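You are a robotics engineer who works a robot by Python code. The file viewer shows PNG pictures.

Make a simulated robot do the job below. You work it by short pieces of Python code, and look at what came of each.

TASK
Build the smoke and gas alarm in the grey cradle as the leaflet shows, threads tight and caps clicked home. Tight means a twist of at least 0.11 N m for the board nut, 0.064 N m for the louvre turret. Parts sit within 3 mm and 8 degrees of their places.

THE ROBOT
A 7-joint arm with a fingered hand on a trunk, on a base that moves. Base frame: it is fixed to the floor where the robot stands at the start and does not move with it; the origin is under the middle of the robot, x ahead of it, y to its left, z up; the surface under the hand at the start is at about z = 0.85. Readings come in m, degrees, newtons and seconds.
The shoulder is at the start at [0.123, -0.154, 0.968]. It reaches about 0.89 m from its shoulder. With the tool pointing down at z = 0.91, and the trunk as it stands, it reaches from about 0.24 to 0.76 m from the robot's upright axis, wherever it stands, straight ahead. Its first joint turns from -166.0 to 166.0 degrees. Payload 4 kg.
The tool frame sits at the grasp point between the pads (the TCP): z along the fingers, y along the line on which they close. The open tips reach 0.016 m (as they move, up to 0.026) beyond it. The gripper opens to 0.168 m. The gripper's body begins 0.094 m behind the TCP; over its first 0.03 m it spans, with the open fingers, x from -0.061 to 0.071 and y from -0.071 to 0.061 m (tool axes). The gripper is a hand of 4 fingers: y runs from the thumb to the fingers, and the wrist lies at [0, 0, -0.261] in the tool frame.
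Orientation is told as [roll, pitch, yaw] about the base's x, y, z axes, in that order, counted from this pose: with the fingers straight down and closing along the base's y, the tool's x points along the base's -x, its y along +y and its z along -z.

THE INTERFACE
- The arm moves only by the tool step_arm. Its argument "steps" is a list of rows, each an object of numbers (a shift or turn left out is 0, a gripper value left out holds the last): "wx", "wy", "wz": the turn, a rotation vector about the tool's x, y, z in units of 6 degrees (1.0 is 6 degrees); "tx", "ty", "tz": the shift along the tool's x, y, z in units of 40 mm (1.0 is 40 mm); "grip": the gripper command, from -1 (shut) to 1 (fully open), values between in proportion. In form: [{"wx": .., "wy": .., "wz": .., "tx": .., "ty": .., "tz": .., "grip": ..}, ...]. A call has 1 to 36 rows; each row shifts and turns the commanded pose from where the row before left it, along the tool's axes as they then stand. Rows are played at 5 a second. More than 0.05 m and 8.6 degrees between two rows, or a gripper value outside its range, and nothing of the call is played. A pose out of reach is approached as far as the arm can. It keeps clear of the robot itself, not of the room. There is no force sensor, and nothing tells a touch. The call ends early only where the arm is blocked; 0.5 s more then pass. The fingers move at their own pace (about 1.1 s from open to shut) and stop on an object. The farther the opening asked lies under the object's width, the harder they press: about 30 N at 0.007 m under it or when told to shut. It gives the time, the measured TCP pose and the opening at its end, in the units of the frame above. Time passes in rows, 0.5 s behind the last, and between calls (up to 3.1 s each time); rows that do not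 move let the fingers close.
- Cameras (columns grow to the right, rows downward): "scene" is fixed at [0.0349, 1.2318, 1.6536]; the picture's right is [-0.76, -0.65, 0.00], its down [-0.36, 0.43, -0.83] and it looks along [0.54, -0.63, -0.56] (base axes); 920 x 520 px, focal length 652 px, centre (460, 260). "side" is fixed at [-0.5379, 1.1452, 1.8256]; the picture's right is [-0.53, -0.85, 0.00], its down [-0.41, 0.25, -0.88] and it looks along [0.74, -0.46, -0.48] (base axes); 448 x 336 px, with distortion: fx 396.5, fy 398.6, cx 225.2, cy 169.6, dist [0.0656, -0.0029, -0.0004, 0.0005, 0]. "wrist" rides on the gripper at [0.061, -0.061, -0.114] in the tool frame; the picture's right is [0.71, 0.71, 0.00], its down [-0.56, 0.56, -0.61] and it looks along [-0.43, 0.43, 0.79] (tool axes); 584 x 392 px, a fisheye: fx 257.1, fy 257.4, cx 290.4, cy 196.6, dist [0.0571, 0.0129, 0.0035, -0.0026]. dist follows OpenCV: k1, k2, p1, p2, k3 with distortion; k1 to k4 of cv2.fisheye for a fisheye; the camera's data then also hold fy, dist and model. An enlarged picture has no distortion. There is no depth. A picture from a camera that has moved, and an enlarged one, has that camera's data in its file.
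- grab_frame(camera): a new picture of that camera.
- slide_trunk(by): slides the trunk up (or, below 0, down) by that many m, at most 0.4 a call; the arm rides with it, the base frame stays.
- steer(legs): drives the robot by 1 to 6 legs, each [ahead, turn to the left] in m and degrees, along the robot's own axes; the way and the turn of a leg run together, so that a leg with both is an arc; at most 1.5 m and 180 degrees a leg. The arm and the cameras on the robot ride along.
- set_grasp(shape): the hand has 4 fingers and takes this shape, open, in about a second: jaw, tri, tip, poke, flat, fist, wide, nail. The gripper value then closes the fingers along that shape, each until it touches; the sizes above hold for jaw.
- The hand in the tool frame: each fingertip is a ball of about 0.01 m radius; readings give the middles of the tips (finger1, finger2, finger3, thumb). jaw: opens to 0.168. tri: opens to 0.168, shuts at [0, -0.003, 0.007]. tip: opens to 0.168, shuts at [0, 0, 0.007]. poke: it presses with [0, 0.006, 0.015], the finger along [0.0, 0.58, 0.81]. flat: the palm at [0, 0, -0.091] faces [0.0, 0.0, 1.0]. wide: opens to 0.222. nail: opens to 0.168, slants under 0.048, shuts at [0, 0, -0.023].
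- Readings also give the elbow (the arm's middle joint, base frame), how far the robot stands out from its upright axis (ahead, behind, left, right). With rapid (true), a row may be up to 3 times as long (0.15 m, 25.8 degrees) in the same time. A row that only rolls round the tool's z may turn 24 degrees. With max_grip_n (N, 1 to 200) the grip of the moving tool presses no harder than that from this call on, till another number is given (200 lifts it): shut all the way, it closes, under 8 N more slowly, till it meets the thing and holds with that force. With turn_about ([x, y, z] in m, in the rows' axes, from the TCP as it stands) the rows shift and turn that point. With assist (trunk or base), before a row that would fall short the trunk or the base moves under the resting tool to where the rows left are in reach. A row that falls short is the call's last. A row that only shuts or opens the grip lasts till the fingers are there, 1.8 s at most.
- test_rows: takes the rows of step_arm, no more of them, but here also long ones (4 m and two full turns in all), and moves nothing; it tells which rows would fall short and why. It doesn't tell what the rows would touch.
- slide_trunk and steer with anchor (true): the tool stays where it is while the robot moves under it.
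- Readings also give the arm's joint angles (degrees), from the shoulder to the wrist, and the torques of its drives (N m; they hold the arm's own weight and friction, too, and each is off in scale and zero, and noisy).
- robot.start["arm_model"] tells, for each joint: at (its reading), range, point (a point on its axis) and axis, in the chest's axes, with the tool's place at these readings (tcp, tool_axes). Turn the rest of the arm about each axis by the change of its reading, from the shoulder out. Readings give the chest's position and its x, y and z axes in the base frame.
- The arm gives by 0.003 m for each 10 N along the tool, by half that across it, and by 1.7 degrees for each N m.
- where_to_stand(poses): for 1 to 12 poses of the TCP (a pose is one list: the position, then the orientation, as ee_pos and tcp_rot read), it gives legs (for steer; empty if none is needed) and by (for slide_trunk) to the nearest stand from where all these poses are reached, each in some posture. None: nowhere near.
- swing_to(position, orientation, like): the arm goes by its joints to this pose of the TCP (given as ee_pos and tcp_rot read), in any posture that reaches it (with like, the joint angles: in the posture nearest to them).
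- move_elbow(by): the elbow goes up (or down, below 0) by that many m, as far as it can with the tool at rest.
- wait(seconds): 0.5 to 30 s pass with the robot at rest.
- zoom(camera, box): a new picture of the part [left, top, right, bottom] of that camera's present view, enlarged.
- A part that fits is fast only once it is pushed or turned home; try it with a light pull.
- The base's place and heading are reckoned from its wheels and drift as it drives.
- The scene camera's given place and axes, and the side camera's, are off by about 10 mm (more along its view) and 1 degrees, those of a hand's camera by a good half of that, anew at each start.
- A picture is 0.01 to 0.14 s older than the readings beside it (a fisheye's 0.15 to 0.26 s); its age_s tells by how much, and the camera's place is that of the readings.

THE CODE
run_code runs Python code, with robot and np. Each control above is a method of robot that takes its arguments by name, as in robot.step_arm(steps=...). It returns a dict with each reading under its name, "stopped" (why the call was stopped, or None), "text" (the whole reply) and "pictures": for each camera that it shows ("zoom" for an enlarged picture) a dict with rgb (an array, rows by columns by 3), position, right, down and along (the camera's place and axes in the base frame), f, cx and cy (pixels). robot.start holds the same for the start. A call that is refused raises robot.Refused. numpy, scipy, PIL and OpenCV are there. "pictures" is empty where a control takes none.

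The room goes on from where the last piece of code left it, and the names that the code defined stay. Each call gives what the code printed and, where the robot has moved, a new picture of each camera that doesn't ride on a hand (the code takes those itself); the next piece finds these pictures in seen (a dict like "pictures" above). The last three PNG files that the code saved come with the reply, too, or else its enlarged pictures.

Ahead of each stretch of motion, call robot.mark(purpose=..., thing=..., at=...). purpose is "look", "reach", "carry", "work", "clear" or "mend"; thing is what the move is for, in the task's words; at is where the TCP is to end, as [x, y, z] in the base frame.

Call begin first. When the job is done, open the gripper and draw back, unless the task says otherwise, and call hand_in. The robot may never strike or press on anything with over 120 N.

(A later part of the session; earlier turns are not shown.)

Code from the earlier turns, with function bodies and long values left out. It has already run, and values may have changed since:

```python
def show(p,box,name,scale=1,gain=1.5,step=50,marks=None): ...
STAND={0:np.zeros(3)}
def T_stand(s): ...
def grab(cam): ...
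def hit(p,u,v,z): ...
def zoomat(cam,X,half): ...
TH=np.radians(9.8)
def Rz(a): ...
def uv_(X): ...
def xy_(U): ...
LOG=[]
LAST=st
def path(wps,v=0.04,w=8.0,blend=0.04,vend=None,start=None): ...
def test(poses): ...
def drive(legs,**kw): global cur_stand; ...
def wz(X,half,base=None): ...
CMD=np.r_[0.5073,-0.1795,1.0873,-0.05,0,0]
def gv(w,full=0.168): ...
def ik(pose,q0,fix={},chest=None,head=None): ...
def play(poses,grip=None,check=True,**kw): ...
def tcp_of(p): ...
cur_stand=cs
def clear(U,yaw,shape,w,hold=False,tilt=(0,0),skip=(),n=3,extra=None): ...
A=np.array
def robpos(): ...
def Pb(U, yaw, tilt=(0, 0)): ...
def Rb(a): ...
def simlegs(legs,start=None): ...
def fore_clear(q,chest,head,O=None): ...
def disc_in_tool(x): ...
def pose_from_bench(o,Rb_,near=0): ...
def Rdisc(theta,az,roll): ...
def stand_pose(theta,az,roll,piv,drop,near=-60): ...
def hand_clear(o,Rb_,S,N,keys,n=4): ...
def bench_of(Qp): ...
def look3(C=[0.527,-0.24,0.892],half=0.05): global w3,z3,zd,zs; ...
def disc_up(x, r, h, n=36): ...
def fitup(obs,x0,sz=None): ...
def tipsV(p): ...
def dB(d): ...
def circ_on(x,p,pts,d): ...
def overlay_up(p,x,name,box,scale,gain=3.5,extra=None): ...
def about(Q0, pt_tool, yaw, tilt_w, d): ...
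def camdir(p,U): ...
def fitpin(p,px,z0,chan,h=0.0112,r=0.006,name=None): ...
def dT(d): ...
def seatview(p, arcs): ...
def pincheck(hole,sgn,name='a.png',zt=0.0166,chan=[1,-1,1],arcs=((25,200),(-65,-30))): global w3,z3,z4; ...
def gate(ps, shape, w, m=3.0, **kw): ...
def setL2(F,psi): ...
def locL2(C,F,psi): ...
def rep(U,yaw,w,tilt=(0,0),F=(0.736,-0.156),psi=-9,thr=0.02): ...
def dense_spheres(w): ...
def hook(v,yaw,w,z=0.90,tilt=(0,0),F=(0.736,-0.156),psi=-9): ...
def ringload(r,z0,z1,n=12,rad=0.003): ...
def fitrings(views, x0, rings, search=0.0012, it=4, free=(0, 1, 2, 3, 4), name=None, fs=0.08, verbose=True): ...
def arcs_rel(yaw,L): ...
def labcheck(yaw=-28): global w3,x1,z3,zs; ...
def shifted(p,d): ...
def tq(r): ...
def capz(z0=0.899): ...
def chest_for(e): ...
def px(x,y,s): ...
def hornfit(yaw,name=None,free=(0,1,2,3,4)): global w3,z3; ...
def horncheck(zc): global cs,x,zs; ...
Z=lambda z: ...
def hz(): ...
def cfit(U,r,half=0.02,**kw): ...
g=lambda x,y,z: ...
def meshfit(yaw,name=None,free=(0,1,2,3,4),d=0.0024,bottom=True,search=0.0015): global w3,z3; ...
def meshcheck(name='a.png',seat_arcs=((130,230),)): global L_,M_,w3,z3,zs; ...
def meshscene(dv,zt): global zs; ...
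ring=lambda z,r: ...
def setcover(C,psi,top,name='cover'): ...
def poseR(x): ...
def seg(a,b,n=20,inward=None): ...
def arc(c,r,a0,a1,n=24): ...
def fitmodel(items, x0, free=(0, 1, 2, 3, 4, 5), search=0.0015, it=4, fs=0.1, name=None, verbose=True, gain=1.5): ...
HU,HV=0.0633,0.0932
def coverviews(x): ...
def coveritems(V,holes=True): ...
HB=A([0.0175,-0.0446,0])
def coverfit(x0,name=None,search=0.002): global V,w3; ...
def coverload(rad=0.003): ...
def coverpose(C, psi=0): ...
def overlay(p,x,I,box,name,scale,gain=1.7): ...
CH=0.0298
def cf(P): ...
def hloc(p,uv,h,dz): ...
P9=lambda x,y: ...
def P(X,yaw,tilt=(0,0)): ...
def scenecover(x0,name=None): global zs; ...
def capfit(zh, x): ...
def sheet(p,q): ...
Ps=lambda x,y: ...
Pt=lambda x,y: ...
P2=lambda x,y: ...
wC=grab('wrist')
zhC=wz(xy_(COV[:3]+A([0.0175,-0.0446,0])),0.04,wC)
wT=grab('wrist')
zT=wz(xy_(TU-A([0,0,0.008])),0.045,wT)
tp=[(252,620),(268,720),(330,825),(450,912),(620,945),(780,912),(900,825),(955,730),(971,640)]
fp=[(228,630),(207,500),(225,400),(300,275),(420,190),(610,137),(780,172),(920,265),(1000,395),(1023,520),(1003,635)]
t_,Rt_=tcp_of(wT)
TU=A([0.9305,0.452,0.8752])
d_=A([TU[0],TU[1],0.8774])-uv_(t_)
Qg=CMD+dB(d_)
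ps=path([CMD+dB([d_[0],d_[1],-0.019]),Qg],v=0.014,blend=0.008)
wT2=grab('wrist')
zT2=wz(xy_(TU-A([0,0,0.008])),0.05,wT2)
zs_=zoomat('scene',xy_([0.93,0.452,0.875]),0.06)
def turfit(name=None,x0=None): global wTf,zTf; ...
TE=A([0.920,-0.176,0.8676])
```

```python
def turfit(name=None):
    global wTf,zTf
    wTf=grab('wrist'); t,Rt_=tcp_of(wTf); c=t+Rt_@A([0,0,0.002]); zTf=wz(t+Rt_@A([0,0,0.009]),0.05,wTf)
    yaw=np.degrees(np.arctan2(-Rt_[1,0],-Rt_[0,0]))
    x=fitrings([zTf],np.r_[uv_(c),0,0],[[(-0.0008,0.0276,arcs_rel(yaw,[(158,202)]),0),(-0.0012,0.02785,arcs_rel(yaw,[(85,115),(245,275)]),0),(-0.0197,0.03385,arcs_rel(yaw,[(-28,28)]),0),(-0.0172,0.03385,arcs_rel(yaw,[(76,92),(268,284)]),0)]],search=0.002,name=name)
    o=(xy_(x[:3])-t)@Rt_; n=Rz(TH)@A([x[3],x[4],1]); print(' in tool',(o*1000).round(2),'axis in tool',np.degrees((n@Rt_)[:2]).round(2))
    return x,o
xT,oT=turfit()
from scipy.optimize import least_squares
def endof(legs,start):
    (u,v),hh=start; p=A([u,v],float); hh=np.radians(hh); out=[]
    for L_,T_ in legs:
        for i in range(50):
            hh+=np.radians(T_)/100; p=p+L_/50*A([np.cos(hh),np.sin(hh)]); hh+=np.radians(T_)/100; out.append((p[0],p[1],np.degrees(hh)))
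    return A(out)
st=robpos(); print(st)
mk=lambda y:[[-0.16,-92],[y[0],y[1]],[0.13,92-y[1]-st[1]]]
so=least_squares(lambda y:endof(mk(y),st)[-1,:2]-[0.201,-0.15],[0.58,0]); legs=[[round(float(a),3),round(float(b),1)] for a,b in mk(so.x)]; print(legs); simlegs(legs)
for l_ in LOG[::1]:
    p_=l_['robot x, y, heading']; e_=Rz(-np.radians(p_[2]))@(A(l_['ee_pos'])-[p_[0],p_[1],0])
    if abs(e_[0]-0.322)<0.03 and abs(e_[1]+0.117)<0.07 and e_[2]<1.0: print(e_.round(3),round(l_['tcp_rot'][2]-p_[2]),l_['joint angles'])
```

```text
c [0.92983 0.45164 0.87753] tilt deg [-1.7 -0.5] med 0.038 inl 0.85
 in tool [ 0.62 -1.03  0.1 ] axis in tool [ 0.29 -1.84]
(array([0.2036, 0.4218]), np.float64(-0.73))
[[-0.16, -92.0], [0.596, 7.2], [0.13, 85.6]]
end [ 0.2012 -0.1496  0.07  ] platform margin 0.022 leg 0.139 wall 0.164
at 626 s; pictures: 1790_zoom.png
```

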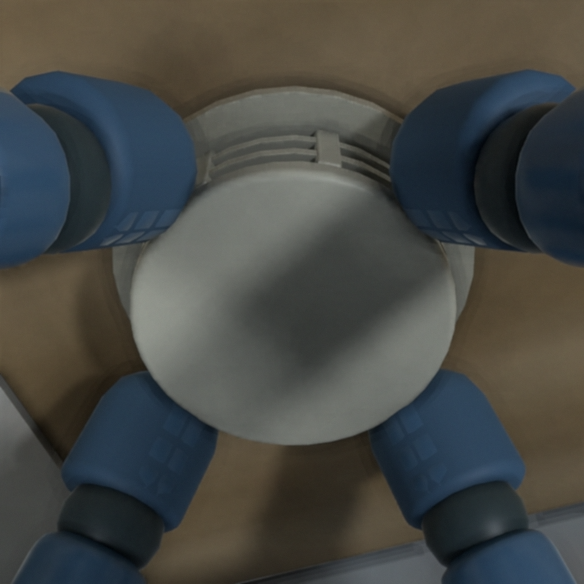

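```python
seen_=set()
for l_ in LOG:
    p_=l_['robot x, y, heading']; e_=Rz(-np.radians(p_[2]))@(A(l_['ee_pos'])-[p_[0],p_[1],0]); key=(round(e_[0],2),round(e_[1],2),round(l_['joint angles'][0]/5))
    if np.hypot(e_[0]-0.06,e_[1])<0.36 and e_[2]<1.0 and key not in seen_:
        seen_.add(key); q_=l_['joint angles']; print(e_.round(3),round(l_['tcp_rot'][2]-p_[2]),q_,'dir',round(np.degrees(np.arctan2(e_[1],e_[0]-0.06))),'plane',round(-q_[0]-q_[1]))
```

```text
[0.344 0.13  0.897] -77 [23.4, -78.6, -9.6, 139.2, 0.2, 50.3, 42.2] dir 25 plane 55
[0.317 0.13  0.872] -82 [21.3, -82.2, -10.1, 146.0, 0.0, 44.2, 53.0] dir 27 plane 61
[0.329 0.131 0.915] -82 [21.9, -80.2, -14.3, 139.4, -0.1, 54.9, 50.4] dir 26 plane 58
[0.353 0.028 0.898] -125 [53.0, -91.7, -6.1, 135.6, -0.1, 50.6, 74.1] dir 5 plane 39
[0.355 0.026 0.872] -125 [52.6, -90.9, -2.4, 137.8, -0.2, 44.7, 73.7] dir 5 plane 38
[ 0.284 -0.189  0.954] -130 [80.6, -73.3, -23.7, 138.5, 0.5, 65.4, 32.3] dir -40 plane -7
[ 0.287 -0.19   0.955] -130 [80.5, -73.1, -23.5, 138.4, 0.5, 65.4, 32.1] dir -40 plane -7
[ 0.29  -0.194  0.91 ] -132 [89.1, -82.1, -12.5, 138.9, 0.5, 53.5, 34.7] dir -40 plane -7
[ 0.306 -0.194  0.911] 49 [89.0, -82.2, -9.5, 135.7, -0.2, 53.7, -145.9] dir -38 plane -7
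[ 0.364 -0.188  0.904] 48 [86.7, -82.2, 2.1, 124.6, 0.1, 53.1, -143.3] dir -32 plane -4
[ 0.365 -0.188  0.89 ] 48 [86.7, -82.1, 3.7, 126.0, 0.2, 50.1, -143.4] dir -32 plane -5
[0.331 0.115 0.993] 48 [57.8, -112.6, 2.7, 116.9, 0.8, 60.4, -83.6] dir 23 plane 55
[0.315 0.016 0.913] -25 [51.3, -94.8, -8.4, 147.8, 0.1, 40.6, -21.8] dir 4 plane 44
[0.322 0.037 0.91 ] 4 [62.3, -107.2, 2.5, 136.6, 0.3, 41.0, -49.4] dir 8 plane 45
[0.319 0.056 0.91 ] -78 [74.3, -88.8, 12.7, 132.6, -32.2, 34.0, 20.0] dir 12 plane 14
[0.32  0.055 0.902] -78 [74.3, -88.5, 14.2, 132.9, -31.7, 32.6, 18.5] dir 12 plane 14
[0.329 0.037 0.907] -78 [75.4, -85.6, 14.2, 131.7, -32.4, 35.3, 15.8] dir 8 plane 10
[0.333 0.021 0.905] -78 [76.5, -83.1, 15.0, 130.7, -32.7, 37.1, 13.0] dir 4 plane 7
[0.322 0.028 0.906] -44 [60.3, -90.2, 15.8, 123.5, -15.6, 56.8, -5.3] dir 6 plane 30
[0.32  0.017 0.901] -44 [61.3, -90.1, 15.9, 124.8, -14.4, 55.5, -7.9] dir 4 plane 29
[0.317 0.018 0.896] -43 [63.7, -99.7, 8.1, 133.6, -5.8, 44.9, -7.7] dir 4 plane 36
[0.316 0.022 0.929] -37 [69.4, -111.1, 0.2, 134.3, 0.2, 45.4, -11.3] dir 5 plane 42
[0.322 0.026 0.898] -87 [68.1, -110.2, 6.4, 134.9, 0.3, 38.7, 38.7] dir 6 plane 42
[0.323 0.009 0.902] -87 [70.2, -109.1, 4.2, 136.2, 0.2, 39.4, 35.8] dir 2 plane 39
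[0.328 0.03  0.934] -83 [66.8, -108.8, 0.5, 132.6, 0.3, 46.7, 34.9] dir 6 plane 42
[0.334 0.097 0.961] -38 [51.6, -104.6, -0.1, 127.2, -0.4, 52.8, 1.0] dir 19 plane 53
[ 0.318 -0.003  0.929] -36 [51.5, -91.6, -13.0, 147.8, 0.2, 45.5, -13.7] dir -1 plane 40
[ 0.32  -0.004  0.915] -36 [64.4, -102.6, -2.3, 140.8, 0.2, 41.7, -15.8] dir -1 plane 38
[ 0.321 -0.004  0.897] -36 [70.3, -107.3, 3.9, 138.2, 0.2, 38.1, -16.9] dir -1 plane 37
[ 0.321 -0.005  0.899] -36 [70.3, -107.3, 3.7, 138.2, 0.2, 38.3, -16.9] dir -1 plane 37
at 626 s; pictures: none, as the robot has not moved
```

```python
TL_=ringload(0.034,0.016,0.021); TL_=np.vstack([TL_,ringload(0.029,0.020,0.026)])
ax0,h0=robpos(); rel=A([0.5253-0.201,-0.267+0.15]); Ur=np.r_[ax0+Rb(h0)@rel,0.96]; print(Ur)
wps=[CMD+dB([0,0.002,0.02]),Pb([0.90,0.472,0.925],-53),Pb([0.83,0.485,0.945],-30),Pb([0.70,0.43,0.96],20),Pb(Ur,87)]
ps=path(wps,v=0.035,w=8.3,blend=0.03); print(len(ps))
gate(ps,'jaw',0.056,m=8,extra=TL_)
_=test(ps)
tr=endof(legs,(ax0,h0)); best=[]
for o_ in tr[::3]:
    best.append(clear(np.r_[o_[:2]+Rb(o_[2])@rel,0.96],87+o_[2]-h0,'jaw',0.056,extra=TL_,n=1)[0])
print(sorted(best)[:3])
```

```text
[0.52638303 0.30067773 0.96      ]
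21
clearance [(17.1, 'L1', 'palm', 3), (22.4, 'back', 'f23', 0), (29.6, 'L1f', 'f37', 0)]
every row is in reach
fingertips at the last pose, as now bent (base frame): [[0.48, 0.334, 0.954], [0.449, 0.372, 0.954], [0.487, 0.403, 0.954], [0.519, 0.365, 0.954]]
[(36.0, 'cover', 'load'), (36.0, 'cover', 'load'), (36.0, 'cover', 'load')]
at 626 s; pictures: scene, side
```

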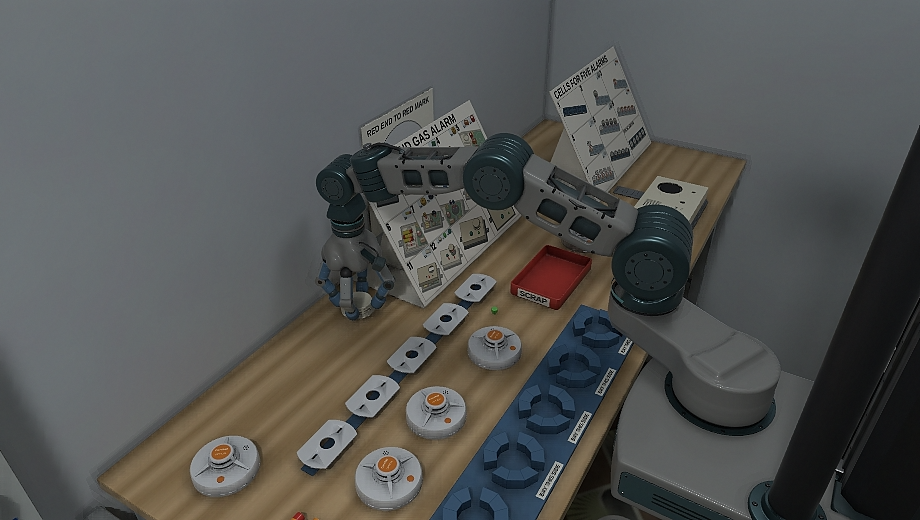

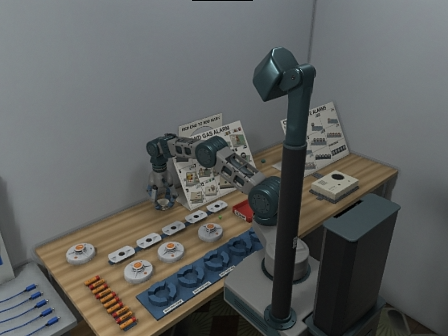

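```python
robot.mark(purpose='carry',thing='louvre turret',at=[float(a) for a in xy_([0.5253,-0.267,0.92])])
r=play(ps+[ps[-1]])
xT1,oT1=turfit('a.png')
zs_=zoomat('scene',xy_(Ur-A([0,0,0.01])),0.05); show(zs_,[0,0,2000,2000],'b.png',scale=1.6,gain=1.5)
zd_=zoomat('side',xy_(Ur-A([0,0,0.01])),0.05); show(zd_,[0,0,2000,2000],'c.png',scale=2.4,gain=1.5)
print(LAST['stands out'],LAST['elbow'])
```

```text
t 630.1 stopped None ee [0.4818, 0.3677, 0.9603] [-0.4, 0.0, 84.2] w 0.0542 
 q [84.1, -95.1, -7.6, 134.9, 0.2, 52.4, -157.1] tau [-0.02, -0.13, -5.27, -5.64, 0.1, -0.04, 0.03] chest [0.148, 0.4499, 1.1017]
 meas-cmd mm [-1.1 -1.4  0.3] deg [ 0.07 -0.04 -0.4 ]
c [0.52553 0.30169 0.95908] tilt deg [-1.1  0.1] med 0.047 inl 0.82
 in tool [-0.39  0.26  0.65] axis in tool [0.08 0.83]
[0.406, 0.255, 0.267, 0.267] [0.2438, 0.2933, 1.3661]
at 630 s; pictures: scene, side, a.png, b.png, c.png
```

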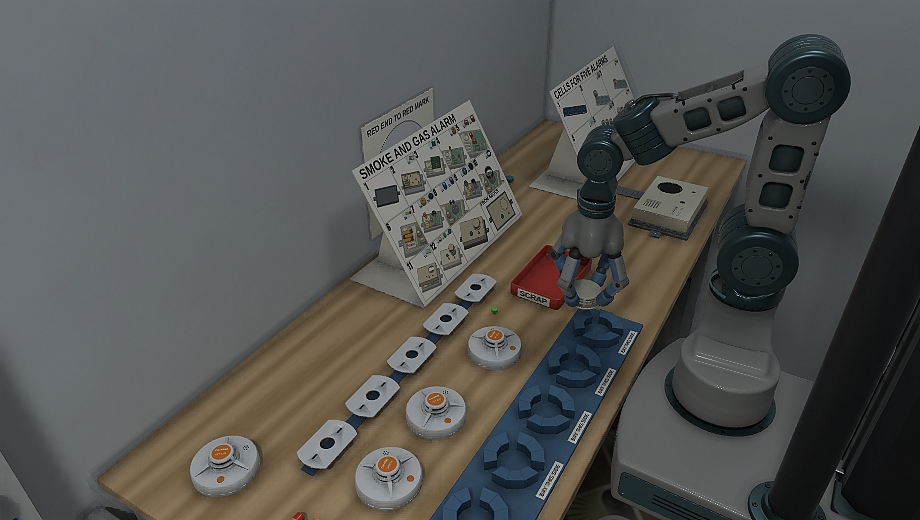

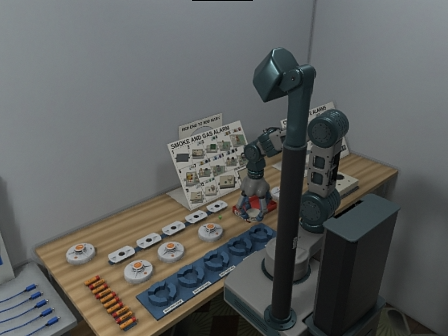

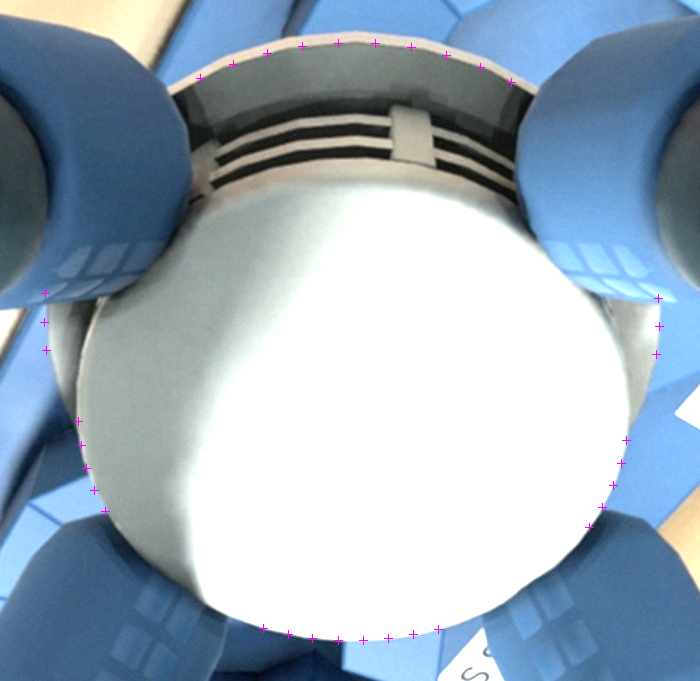

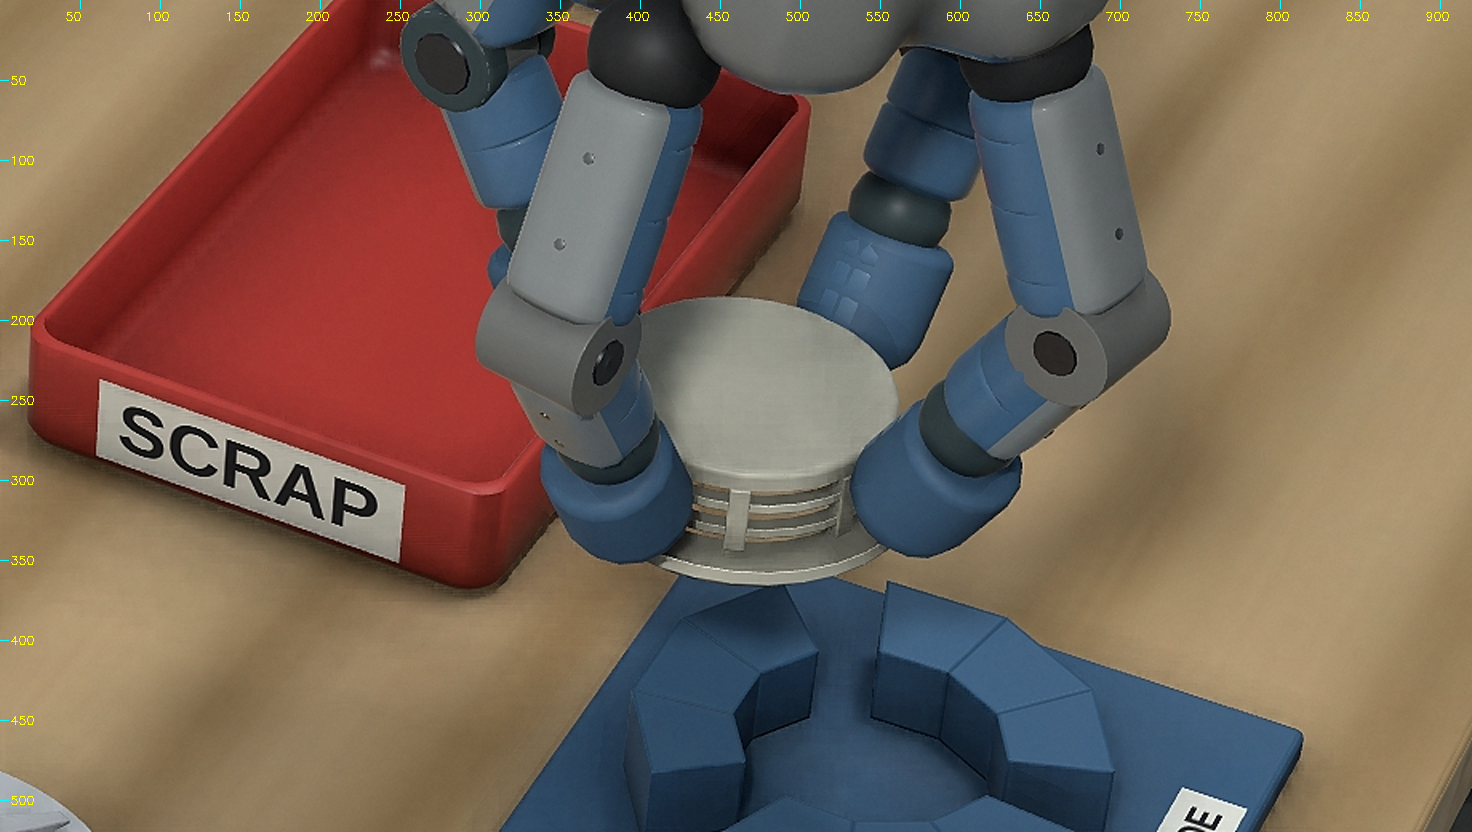

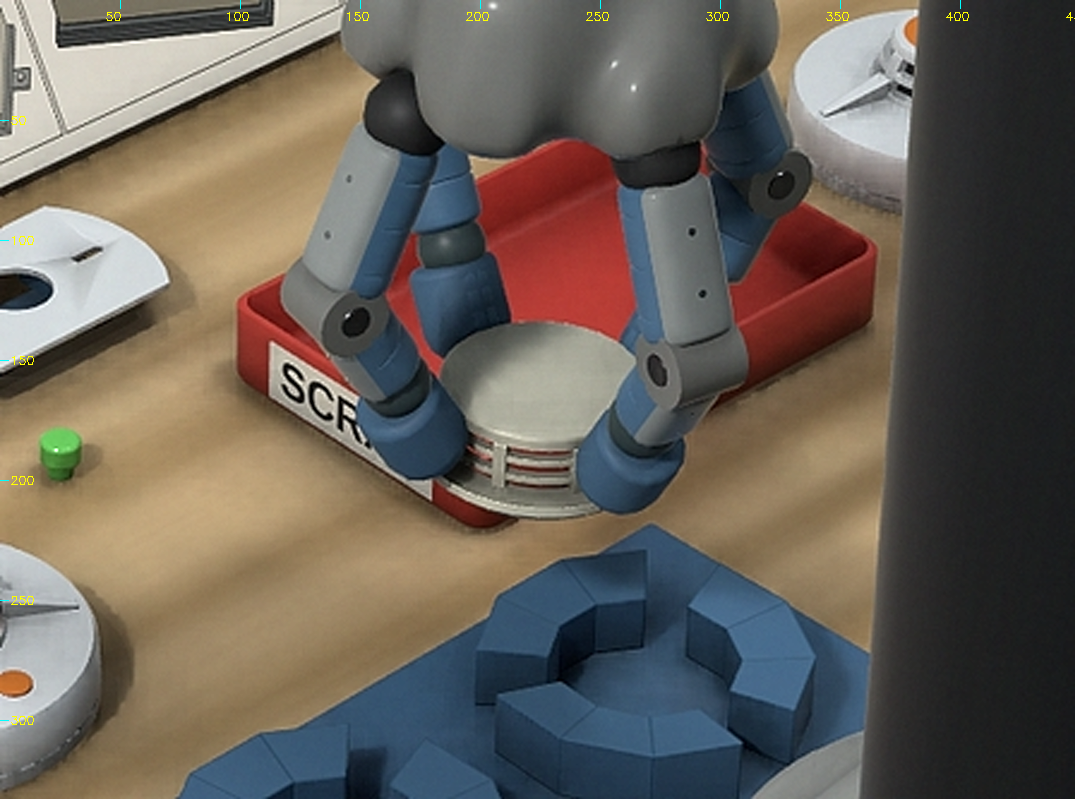

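```python
def turrings(yaw,dzf=-0.0172):
    return [(-0.0008,0.0276,arcs_rel(yaw,[(158,202)]),0),(-0.0012,0.02785,arcs_rel(yaw,[(85,115),(245,275)]),0),(dzf,0.03385,arcs_rel(yaw,[(-28,28)]),0),(-0.0172,0.03385,arcs_rel(yaw,[(76,92),(268,284)]),0)]
for dzf in (-0.0172,-0.0185,-0.0197):
    print(dzf); xx=fitrings([zT],np.r_[TU,0,0],[turrings(-55,dzf)],search=0.0012,name='a.png' if dzf==-0.0172 else None)
    xx=fitrings([zTf],xT1,[turrings(87,dzf)],search=0.0012)
sc=[(-0.0008,0.0276,[(107+150,107+215)],0),(-0.0172,0.03385,[(107-35,107+20)],0),(-0.0200,0.03385,[(107-35,107+20)],0)]
xs=fitrings([zs_],np.r_[xT1[:3],0,0],[sc],search=0.001,free=(0,1,2),name='b.png')
```

```text
-0.0172
c [0.92974 0.45208 0.87585] tilt deg [-1.7  0.4] med 0.067 inl 0.85
c [0.52617 0.30072 0.9594 ] tilt deg [-0.1 -1.6] med 0.057 inl 0.84
-0.0185
c [0.92882 0.45228 0.87648] tilt deg [-3.1 -0.2] med 0.054 inl 0.82
c [0.52586 0.30121 0.9592 ] tilt deg [-0.5 -0.7] med 0.045 inl 0.82
-0.0197
c [0.92941 0.45203 0.87624] tilt deg [-1.9 -0.6] med 0.046 inl 0.85
c [0.52552 0.30169 0.95905] tilt deg [-1.1  0.1] med 0.051 inl 0.82
c [0.52123 0.31646 0.97111] tilt deg [0. 0.] med 0.087 inl 0.63
at 630 s; pictures: a.png, b.png
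```

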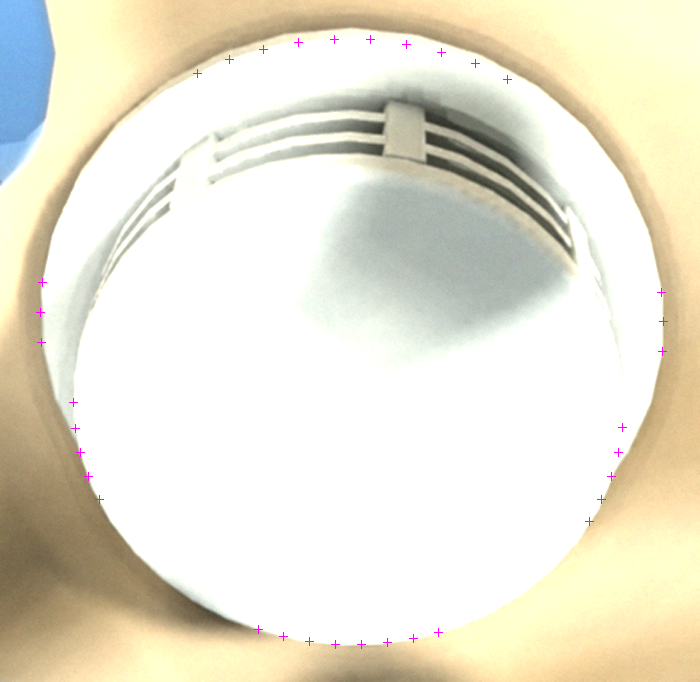

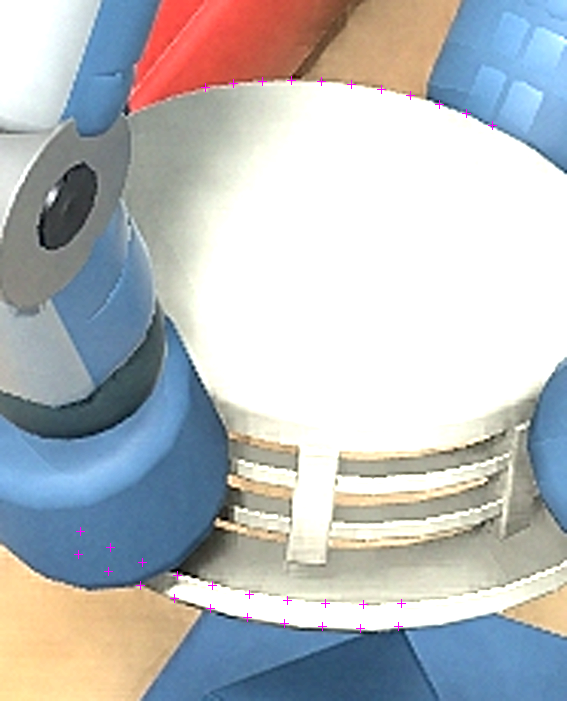

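```python
def turfit(name=None):
    global wTf,zTf
    wTf=grab('wrist'); t,Rt_=tcp_of(wTf); c=t+Rt_@A([0,0,0.001]); zTf=wz(t+Rt_@A([0,0,0.009]),0.05,wTf)
    yaw=np.degrees(np.arctan2(-Rt_[1,0],-Rt_[0,0]))
    x=fitrings([zTf],np.r_[uv_(c),0,0],[turrings(yaw)],search=0.0012,name=name)
    o=(xy_(x[:3])-t)@Rt_; n=Rz(TH)@A([x[3],x[4],1]); print(' in tool',(o*1000).round(2),'axis in tool (less model bias)',(np.degrees((n@Rt_)[:2])-A([1.24,-1.24])).round(2))
    return x,o
simlegs(legs)
r=drive(legs); print(r['text'][:300]); print(robpos(),bench_of(CMD)[0])
xT2,oT2=turfit()
show(wTf,[0,0,584,392],'a.png',scale=2,gain=1.2)
```

```text
end [ 0.2012 -0.1496  0.07  ] platform margin 0.022 leg 0.139 wall 0.164
t 641.7 stopped None ee [0.5454, -0.203, 0.9589] [0.0, 0.1, 84.4] w 0.0525 
 q [84.0, -95.0, -7.6, 135.0, 0.2, 52.5, -157.0] tau [0.14, -0.24, -5.54, -5.33, -0.01, -0.06, 0.0] chest [0.21, -0.123, 1.1009]
[0.2111, -0.1248, 6.7] [0.405, 0.264, 0.267, 0.267]
time_s: 641.7
ee_pos: [0.5454, -0.203, 0.9589]
tcp_rot: [0.0, 0.1, 84.4]
grip_width: 0.0525
shape: jaw
fingertips: [[0.0349, 0.0, 0.006], [0.0001, 0.0342, 0.0062], [-0.0349, 0.0, 0.0063], [-0.0003, -0.0349, 0.0065]]
joint angles: [84.0, -95.0, -7.6, 135.0, 0.2, 52.5, -157.0]
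joint torques: [0.14, -0
(array([ 0.197 , -0.1568]), np.float64(-0.23)) [ 0.51938125 -0.27475255  0.9589    ]
c [ 0.51988 -0.27373  0.95919] tilt deg [ 0.8 -0.4] med 0.042 inl 0.84
 in tool [ 0.31 -0.88  0.92] axis in tool (less model bias) [-1.01  0.24]
at 642 s; pictures: scene, side, a.png
```

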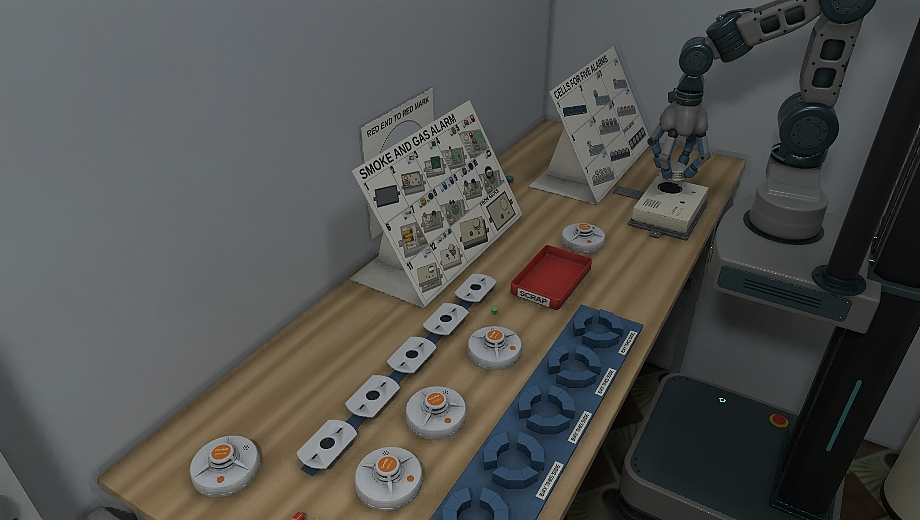

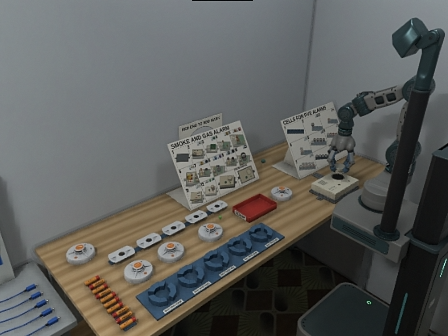

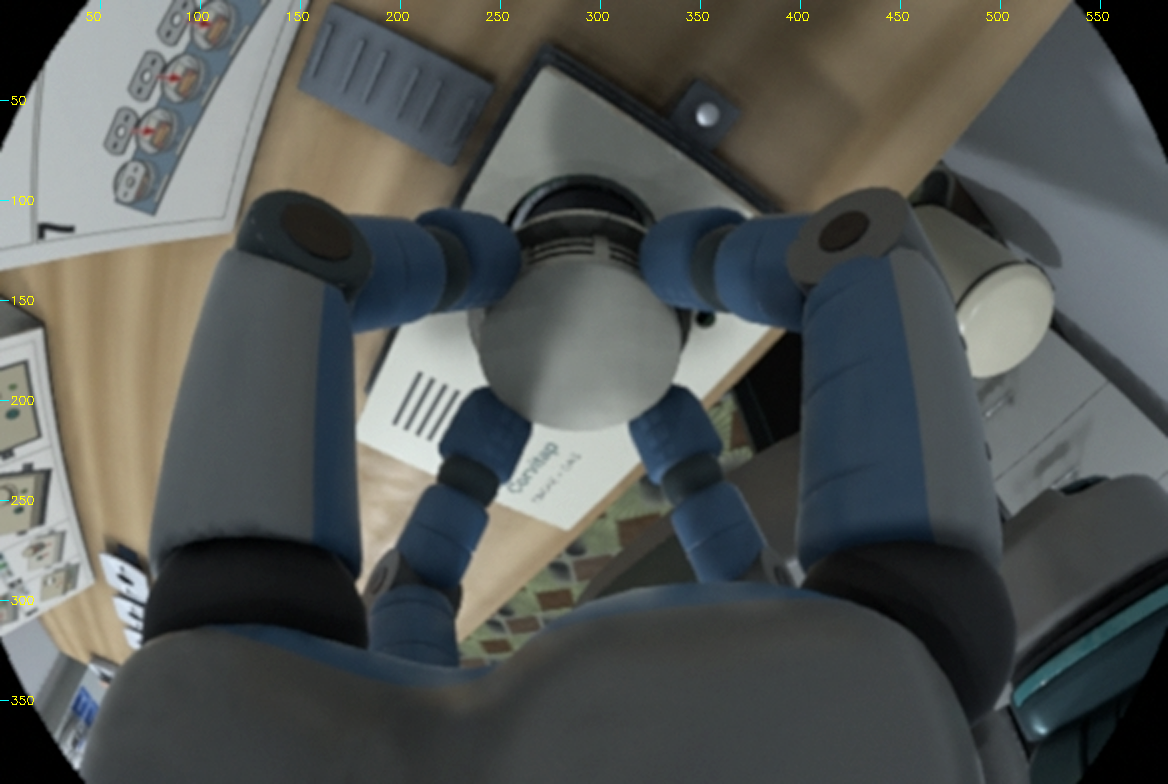

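```python
print([uv_(hit(wTf,*px(*q_,2),0.898)).round(4) for q_ in ((549,67),(356,432),(568,529))])
wv=wTf
def cornerpose(P_,L_):
    P_=A(P_)[:,:2]; L_=A(L_); a=P_-P_.mean(0); b=L_-L_.mean(0); th=np.arctan2((b[:,0]*a[:,1]-b[:,1]*a[:,0]).sum(),(a*b).sum()); c=P_.mean(0)-Rb(np.degrees(th))@L_.mean(0); return np.r_[c,0.898,np.degrees(th),0,0]
x0=cornerpose([uv_(hit(wv,*px(*q_,2),0.898)) for q_ in ((549,67),(356,432),(568,529))],[[HU,-HV],[HU,HV],[-HU,HV]]); print(x0)
R_=poseR(x0)
Vv=[wz(xy_(x0[:3]+R_@A(c)),h,wv) for c,h in (([0.03,-0.07,0],0.05),([0.03,0.075,0],0.05),([-0.045,0.06,0],0.05),([-0.05,-0.04,0],0.03))]
Iv=[(Vv[0],seg([HU,-0.09,0],[HU,-0.05,0]),-1),(Vv[0],seg([-0.01,-HV,0],[0.06,-HV,0]),-1),(Vv[0],arc(HB,0.0296,-110,-10),1),
    (Vv[1],seg([HU,0.03,0],[HU,0.09,0]),-1),(Vv[1],seg([0.06,HV,0],[0.025,HV,0]),-1,(0,0,1)),(Vv[2],seg([-0.03,HV,0],[-0.06,HV,0]),-1,(0,0,1)),(Vv[2],seg([-HU,0.09,0],[-HU,0.05,0]),-1,(0,0,1)),(Vv[3],seg([-HU,-0.005,0],[-HU,-0.04,0]),-1,(0,0,1))]
xv=fitmodel(Iv,x0,search=0.002,name='a.png',gain=1.3)
```

```text
[array([ 0.5652, -0.3275,  0.898 ]), array([ 0.5674, -0.1442,  0.898 ]), array([ 0.4422, -0.1386,  0.898 ])]
[ 0.50320717 -0.23405039  0.898      -1.1927503   0.          0.        ]
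pose [ 0.50495 -0.23423  0.8997 ] [-0.8  -0.04  0.48] med 0.042 per edge [0.0, -0.08, 0.92, 0.85, 0.01, -0.03, 0.01, 0.0]
at 642 s; pictures: a.png
```

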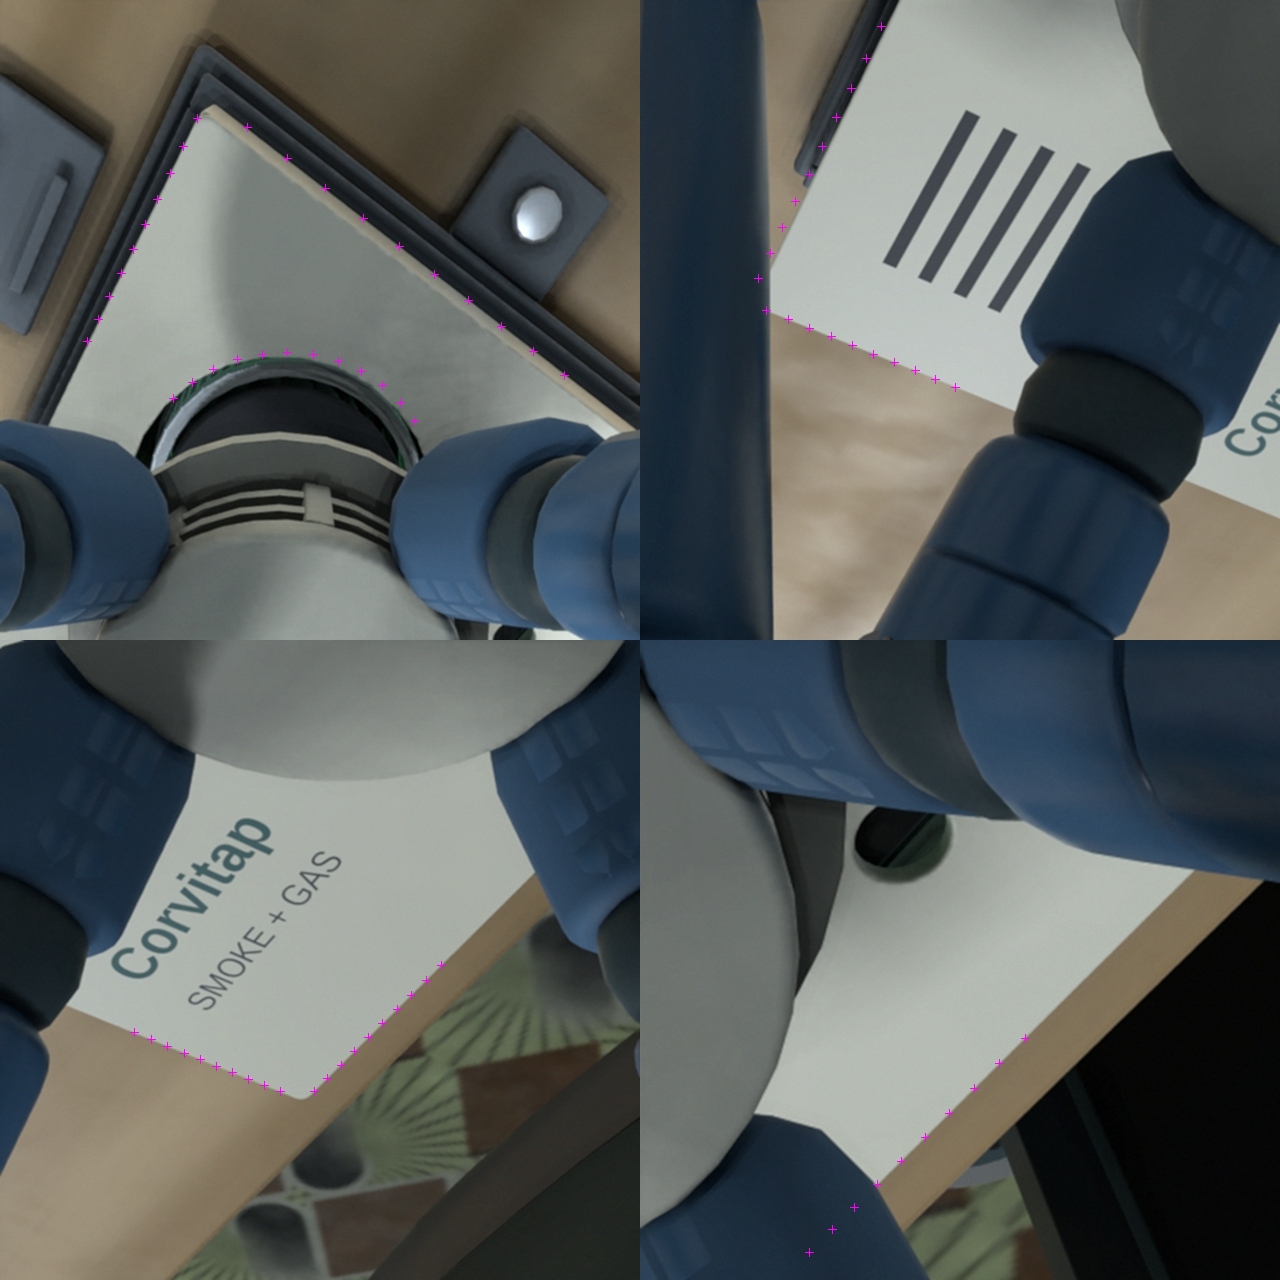

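```python
Iv=[(Vv[0],seg([HU,-0.09,0],[HU,-0.05,0]),-1),(Vv[0],seg([-0.01,-HV,-CH],[0.06,-HV,-CH]),-1),(Vv[0],arc(HB,0.0296,-110,-10),1),
    (Vv[1],seg([HU,0.03,0],[HU,0.08,0]),-1,(0,0,1)),(Vv[1],seg([0.06,HV,0],[0.025,HV,0]),-1,(0,0,1)),(Vv[2],seg([-0.03,HV,0],[-0.06,HV,0]),-1,(0,0,1)),(Vv[2],seg([-HU,0.09,0],[-HU,0.05,0]),-1,(0,0,1)),(Vv[3],seg([-HU,-0.02,0],[-HU,-0.045,0]),-1,(0,0,1))]
xv=fitmodel(Iv,x0,search=0.002,name='a.png',gain=1.3)
xv2=fitmodel(Iv,np.r_[xv[:4],0,0],search=0.002,free=(0,1,2,3))
CVW=A([0.5080,-0.2226,0.898,-0.1,0,0])
def regcover(x):
    # move the present stand so that the fitted cover lands on its known place
    st=STAND[cur_stand].copy(); dth=np.radians(CVW[3]-x[3]); Rs,ts=T_stand(st); O=Rs.T@(xy_(np.r_[x[:2],0])-ts)
    st2=st.copy(); st2[2]+=dth; R2,t2=T_stand(st2); st2[:2]+=(xy_(np.r_[CVW[:2],0])-(R2@O+t2))[:2]; STAND[cur_stand]=st2; print(st,st2,robpos())
```

```text
pose [ 0.50464 -0.23269  0.89893] [-0.51  0.21  0.1 ] med 0.036 per edge [-0.02, -0.0, -0.56, 0.09, -0.0, -0.03, 0.04, -0.01]
pose [ 0.50457 -0.23269  0.89905] [-0.49  0.    0.  ] med 0.043 per edge [-0.04, 0.04, -0.69, 0.03, 0.1, -0.19, -0.0, -0.0]
at 642 s; pictures: a.png
```

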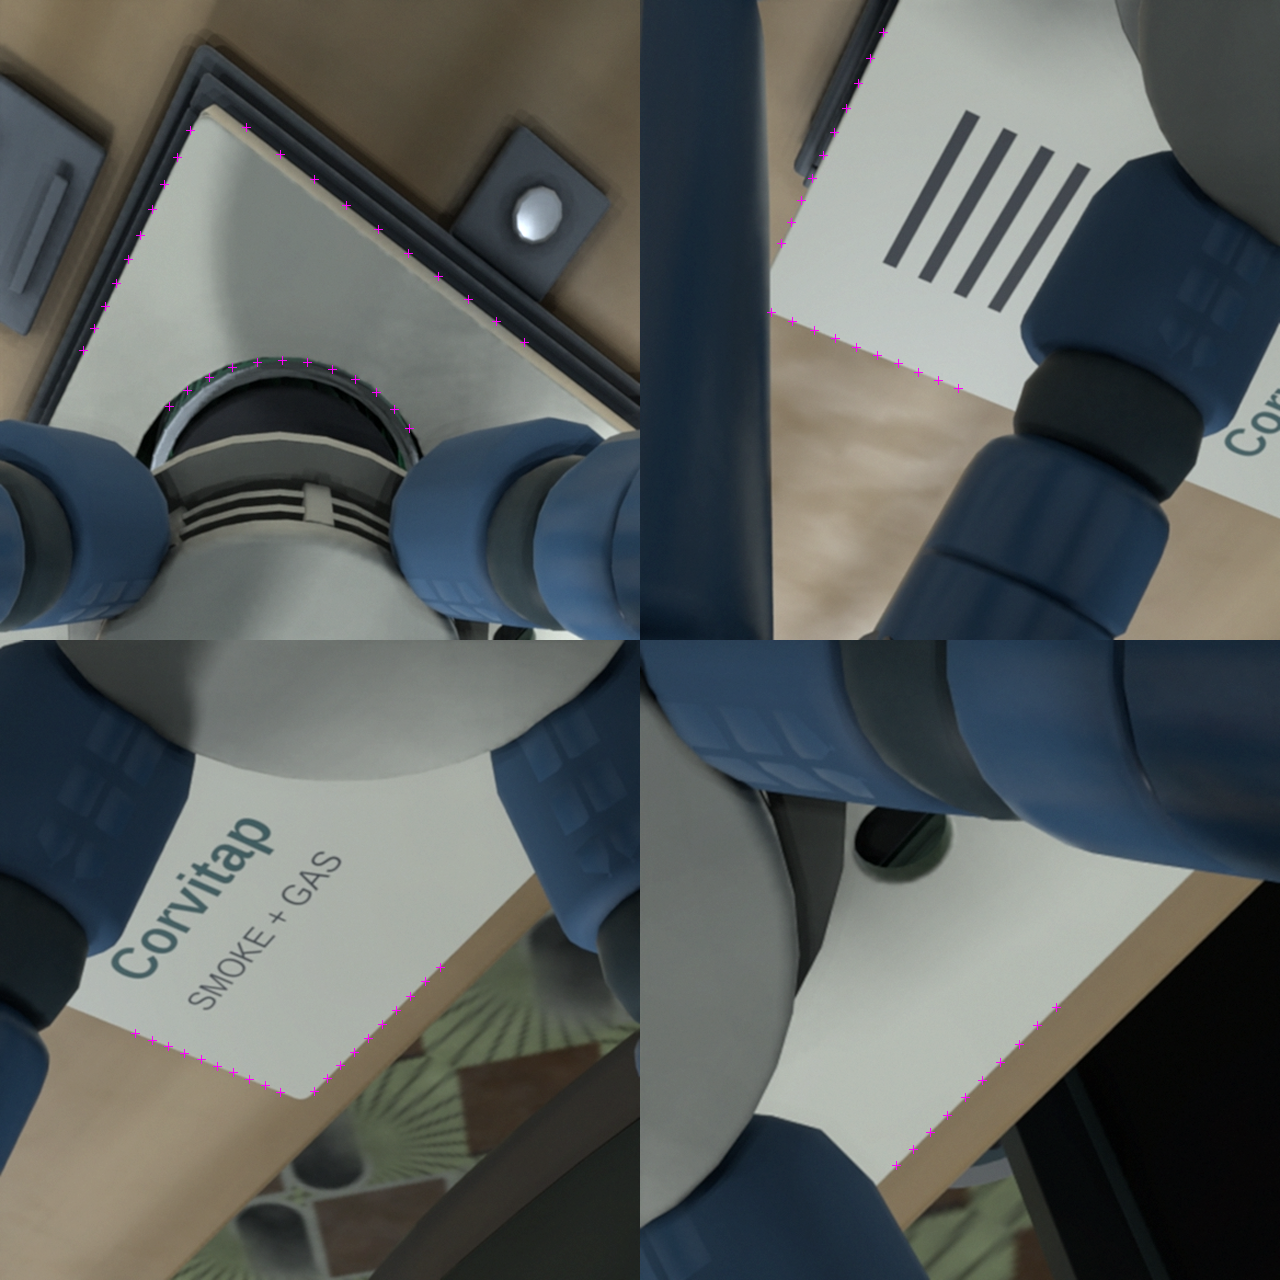

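```python
regcover(xv)
# hole from the earlier full view
xC=cornerpose([uv_(hit(wC,*px(*q_,2),0.898)) for q_ in ((527,490),(862,252),(307,338))],[[HU,-HV],[HU,HV],[-HU,-HV]])
IC=[(wC,seg([HU,-0.09,0],[HU,-0.055,0]),-1,(0,0,1)),(wC,seg([HU,0.01,0],[HU,0.09,0]),-1,(0,0,1)),(wC,seg([-0.06,-HV,0],[0.06,-HV,0],40),-1,(0,0,1)),(wC,seg([0.06,HV,0],[0.02,HV,0]),-1,(0,0,1)),(wC,seg([-0.015,HV,0],[-0.035,HV,0]),-1,(0,0,1)),(wC,seg([-HU,0.03,0],[-HU,-0.06,0],40),-1,(0,0,1))]
xC=fitmodel(IC,xC,search=0.002)
hp=[(176,560),(210,405),(330,290),(440,240),(580,224),(740,249),(900,335),(1000,445),(1036,590),(1005,735),(900,843),(780,900),(640,920),(500,902),(340,830),(225,712)]
loc=A([hloc(zhC,px(*q_,2),xC,0)[:2] for q_ in hp]); c_,r_=cf(loc); print(c_,r_,((np.linalg.norm(loc-c_,axis=1)-r_)*1000).round(2))
t_,Rt_=tcp_of(wv); print(uv_(t_),bench_of(CMD)[0])
```

```text
[ 0.00369044 -0.00689404  0.05007568] [ 0.00432193 -0.00021452  0.05725458] (array([ 0.1998, -0.1489]), np.float64(0.18))
pose [ 0.5098  -0.22381  0.89904] [-0.09 -0.13  0.13] med 0.098 per edge [0.1, 0.01, -0.01, -0.02, 0.01, 0.0]
[ 0.01826844 -0.04468449] 0.029779584365640956 [-0.18  0.18 -0.    0.18  0.02  0.   -0.15  0.07 -0.3   0.17  0.    0.1
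  0.09  0.01 -0.04 -0.15]
[ 0.52274347 -0.26303755  0.96010972] [ 0.52304625 -0.26456023  0.9589    ]
at 642 s; pictures: none, as the robot has not moved
```

```python
HB2=A([0.0180,-0.0447,0])
Hh=CVW[:3]+poseR(CVW)@HB2; d_=A([Hh[0],Hh[1],0.8989+0.0283])-uv_(t_); print(d_)
ps=path([CMD+dB(d_)],v=0.012); gate(ps,'jaw',0.056,m=2,extra=TL_)
r=play(ps+[ps[-1]])
xT3,oT3=turfit()
wv=wTf; show(wv,[0,0,584,392],'b.png',scale=2,gain=1.2)
zs_=zoomat('scene',xy_(Hh+A([0,0,0.01])),0.05); show(zs_,[250,100,670,420],'c.png',scale=3,gain=1.5)
print(LAST['joints allow a turn about the tool\'s z of'])
```

```text
[ 0.00317849 -0.0042938  -0.03290972]
clearance [(1.9, 'cover', 'load', 19), (2.2, 'labS', 'load', 19), (5.9, 'meshS', 'load', 19)]
Traceback (most recent call last):
  File "code452", line 3, in <module>
    ps=path([CMD+dB(d_)],v=0.012); gate(ps,'jaw',0.056,m=2,extra=TL_)
                                   ~~~~^^^^^^^^^^^^^^^^^^^^^^^^^^^^^^
  File "code317", line 8, in gate
    if c[0][0]<m: raise RuntimeError('too close')
                  ^^^^^^^^^^^^^^^^^^^^^^^^^^^^^^^
RuntimeError: too close
at 642 s; pictures: none, as the robot has not moved
```

```python
gate(ps,'jaw',0.056,m=1.5,extra=TL_)
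r=play(ps+[ps[-1]])
xT3,oT3=turfit()
wv=wTf; show(wv,[0,0,584,392],'b.png',scale=2,gain=1.2)
zs_=zoomat('scene',xy_(Hh+A([0,0,0.01])),0.05); show(zs_,[250,100,670,420],'c.png',scale=3,gain=1.5)
print(LAST['joints allow a turn about the tool\'s z of'])
```

```text
clearance [(1.9, 'cover', 'load', 19), (2.2, 'labS', 'load', 19), (5.9, 'meshS', 'load', 19)]
t 643.4 stopped None ee [0.5492, -0.2069, 0.9252] [0.0, 0.1, 84.4] w 0.0525 
 q [83.4, -93.2, -2.8, 137.9, 0.2, 44.8, -158.1] tau [0.48, -0.14, -6.42, -5.01, 0.05, -0.02, -0.02] chest [0.21, -0.123, 1.1009]
 meas-cmd mm [ 0.2  0.  -0.8] deg [0. 0. 0.]
c [ 0.52671 -0.2692   0.92551] tilt deg [ 0.9 -0.9] med 0.079 inl 0.72
 in tool [ 0.45 -0.84  0.96] axis in tool (less model bias) [-0.46 -0.01]
[330.0, -10.0]
at 643 s; pictures: scene, side, b.png, c.png
```

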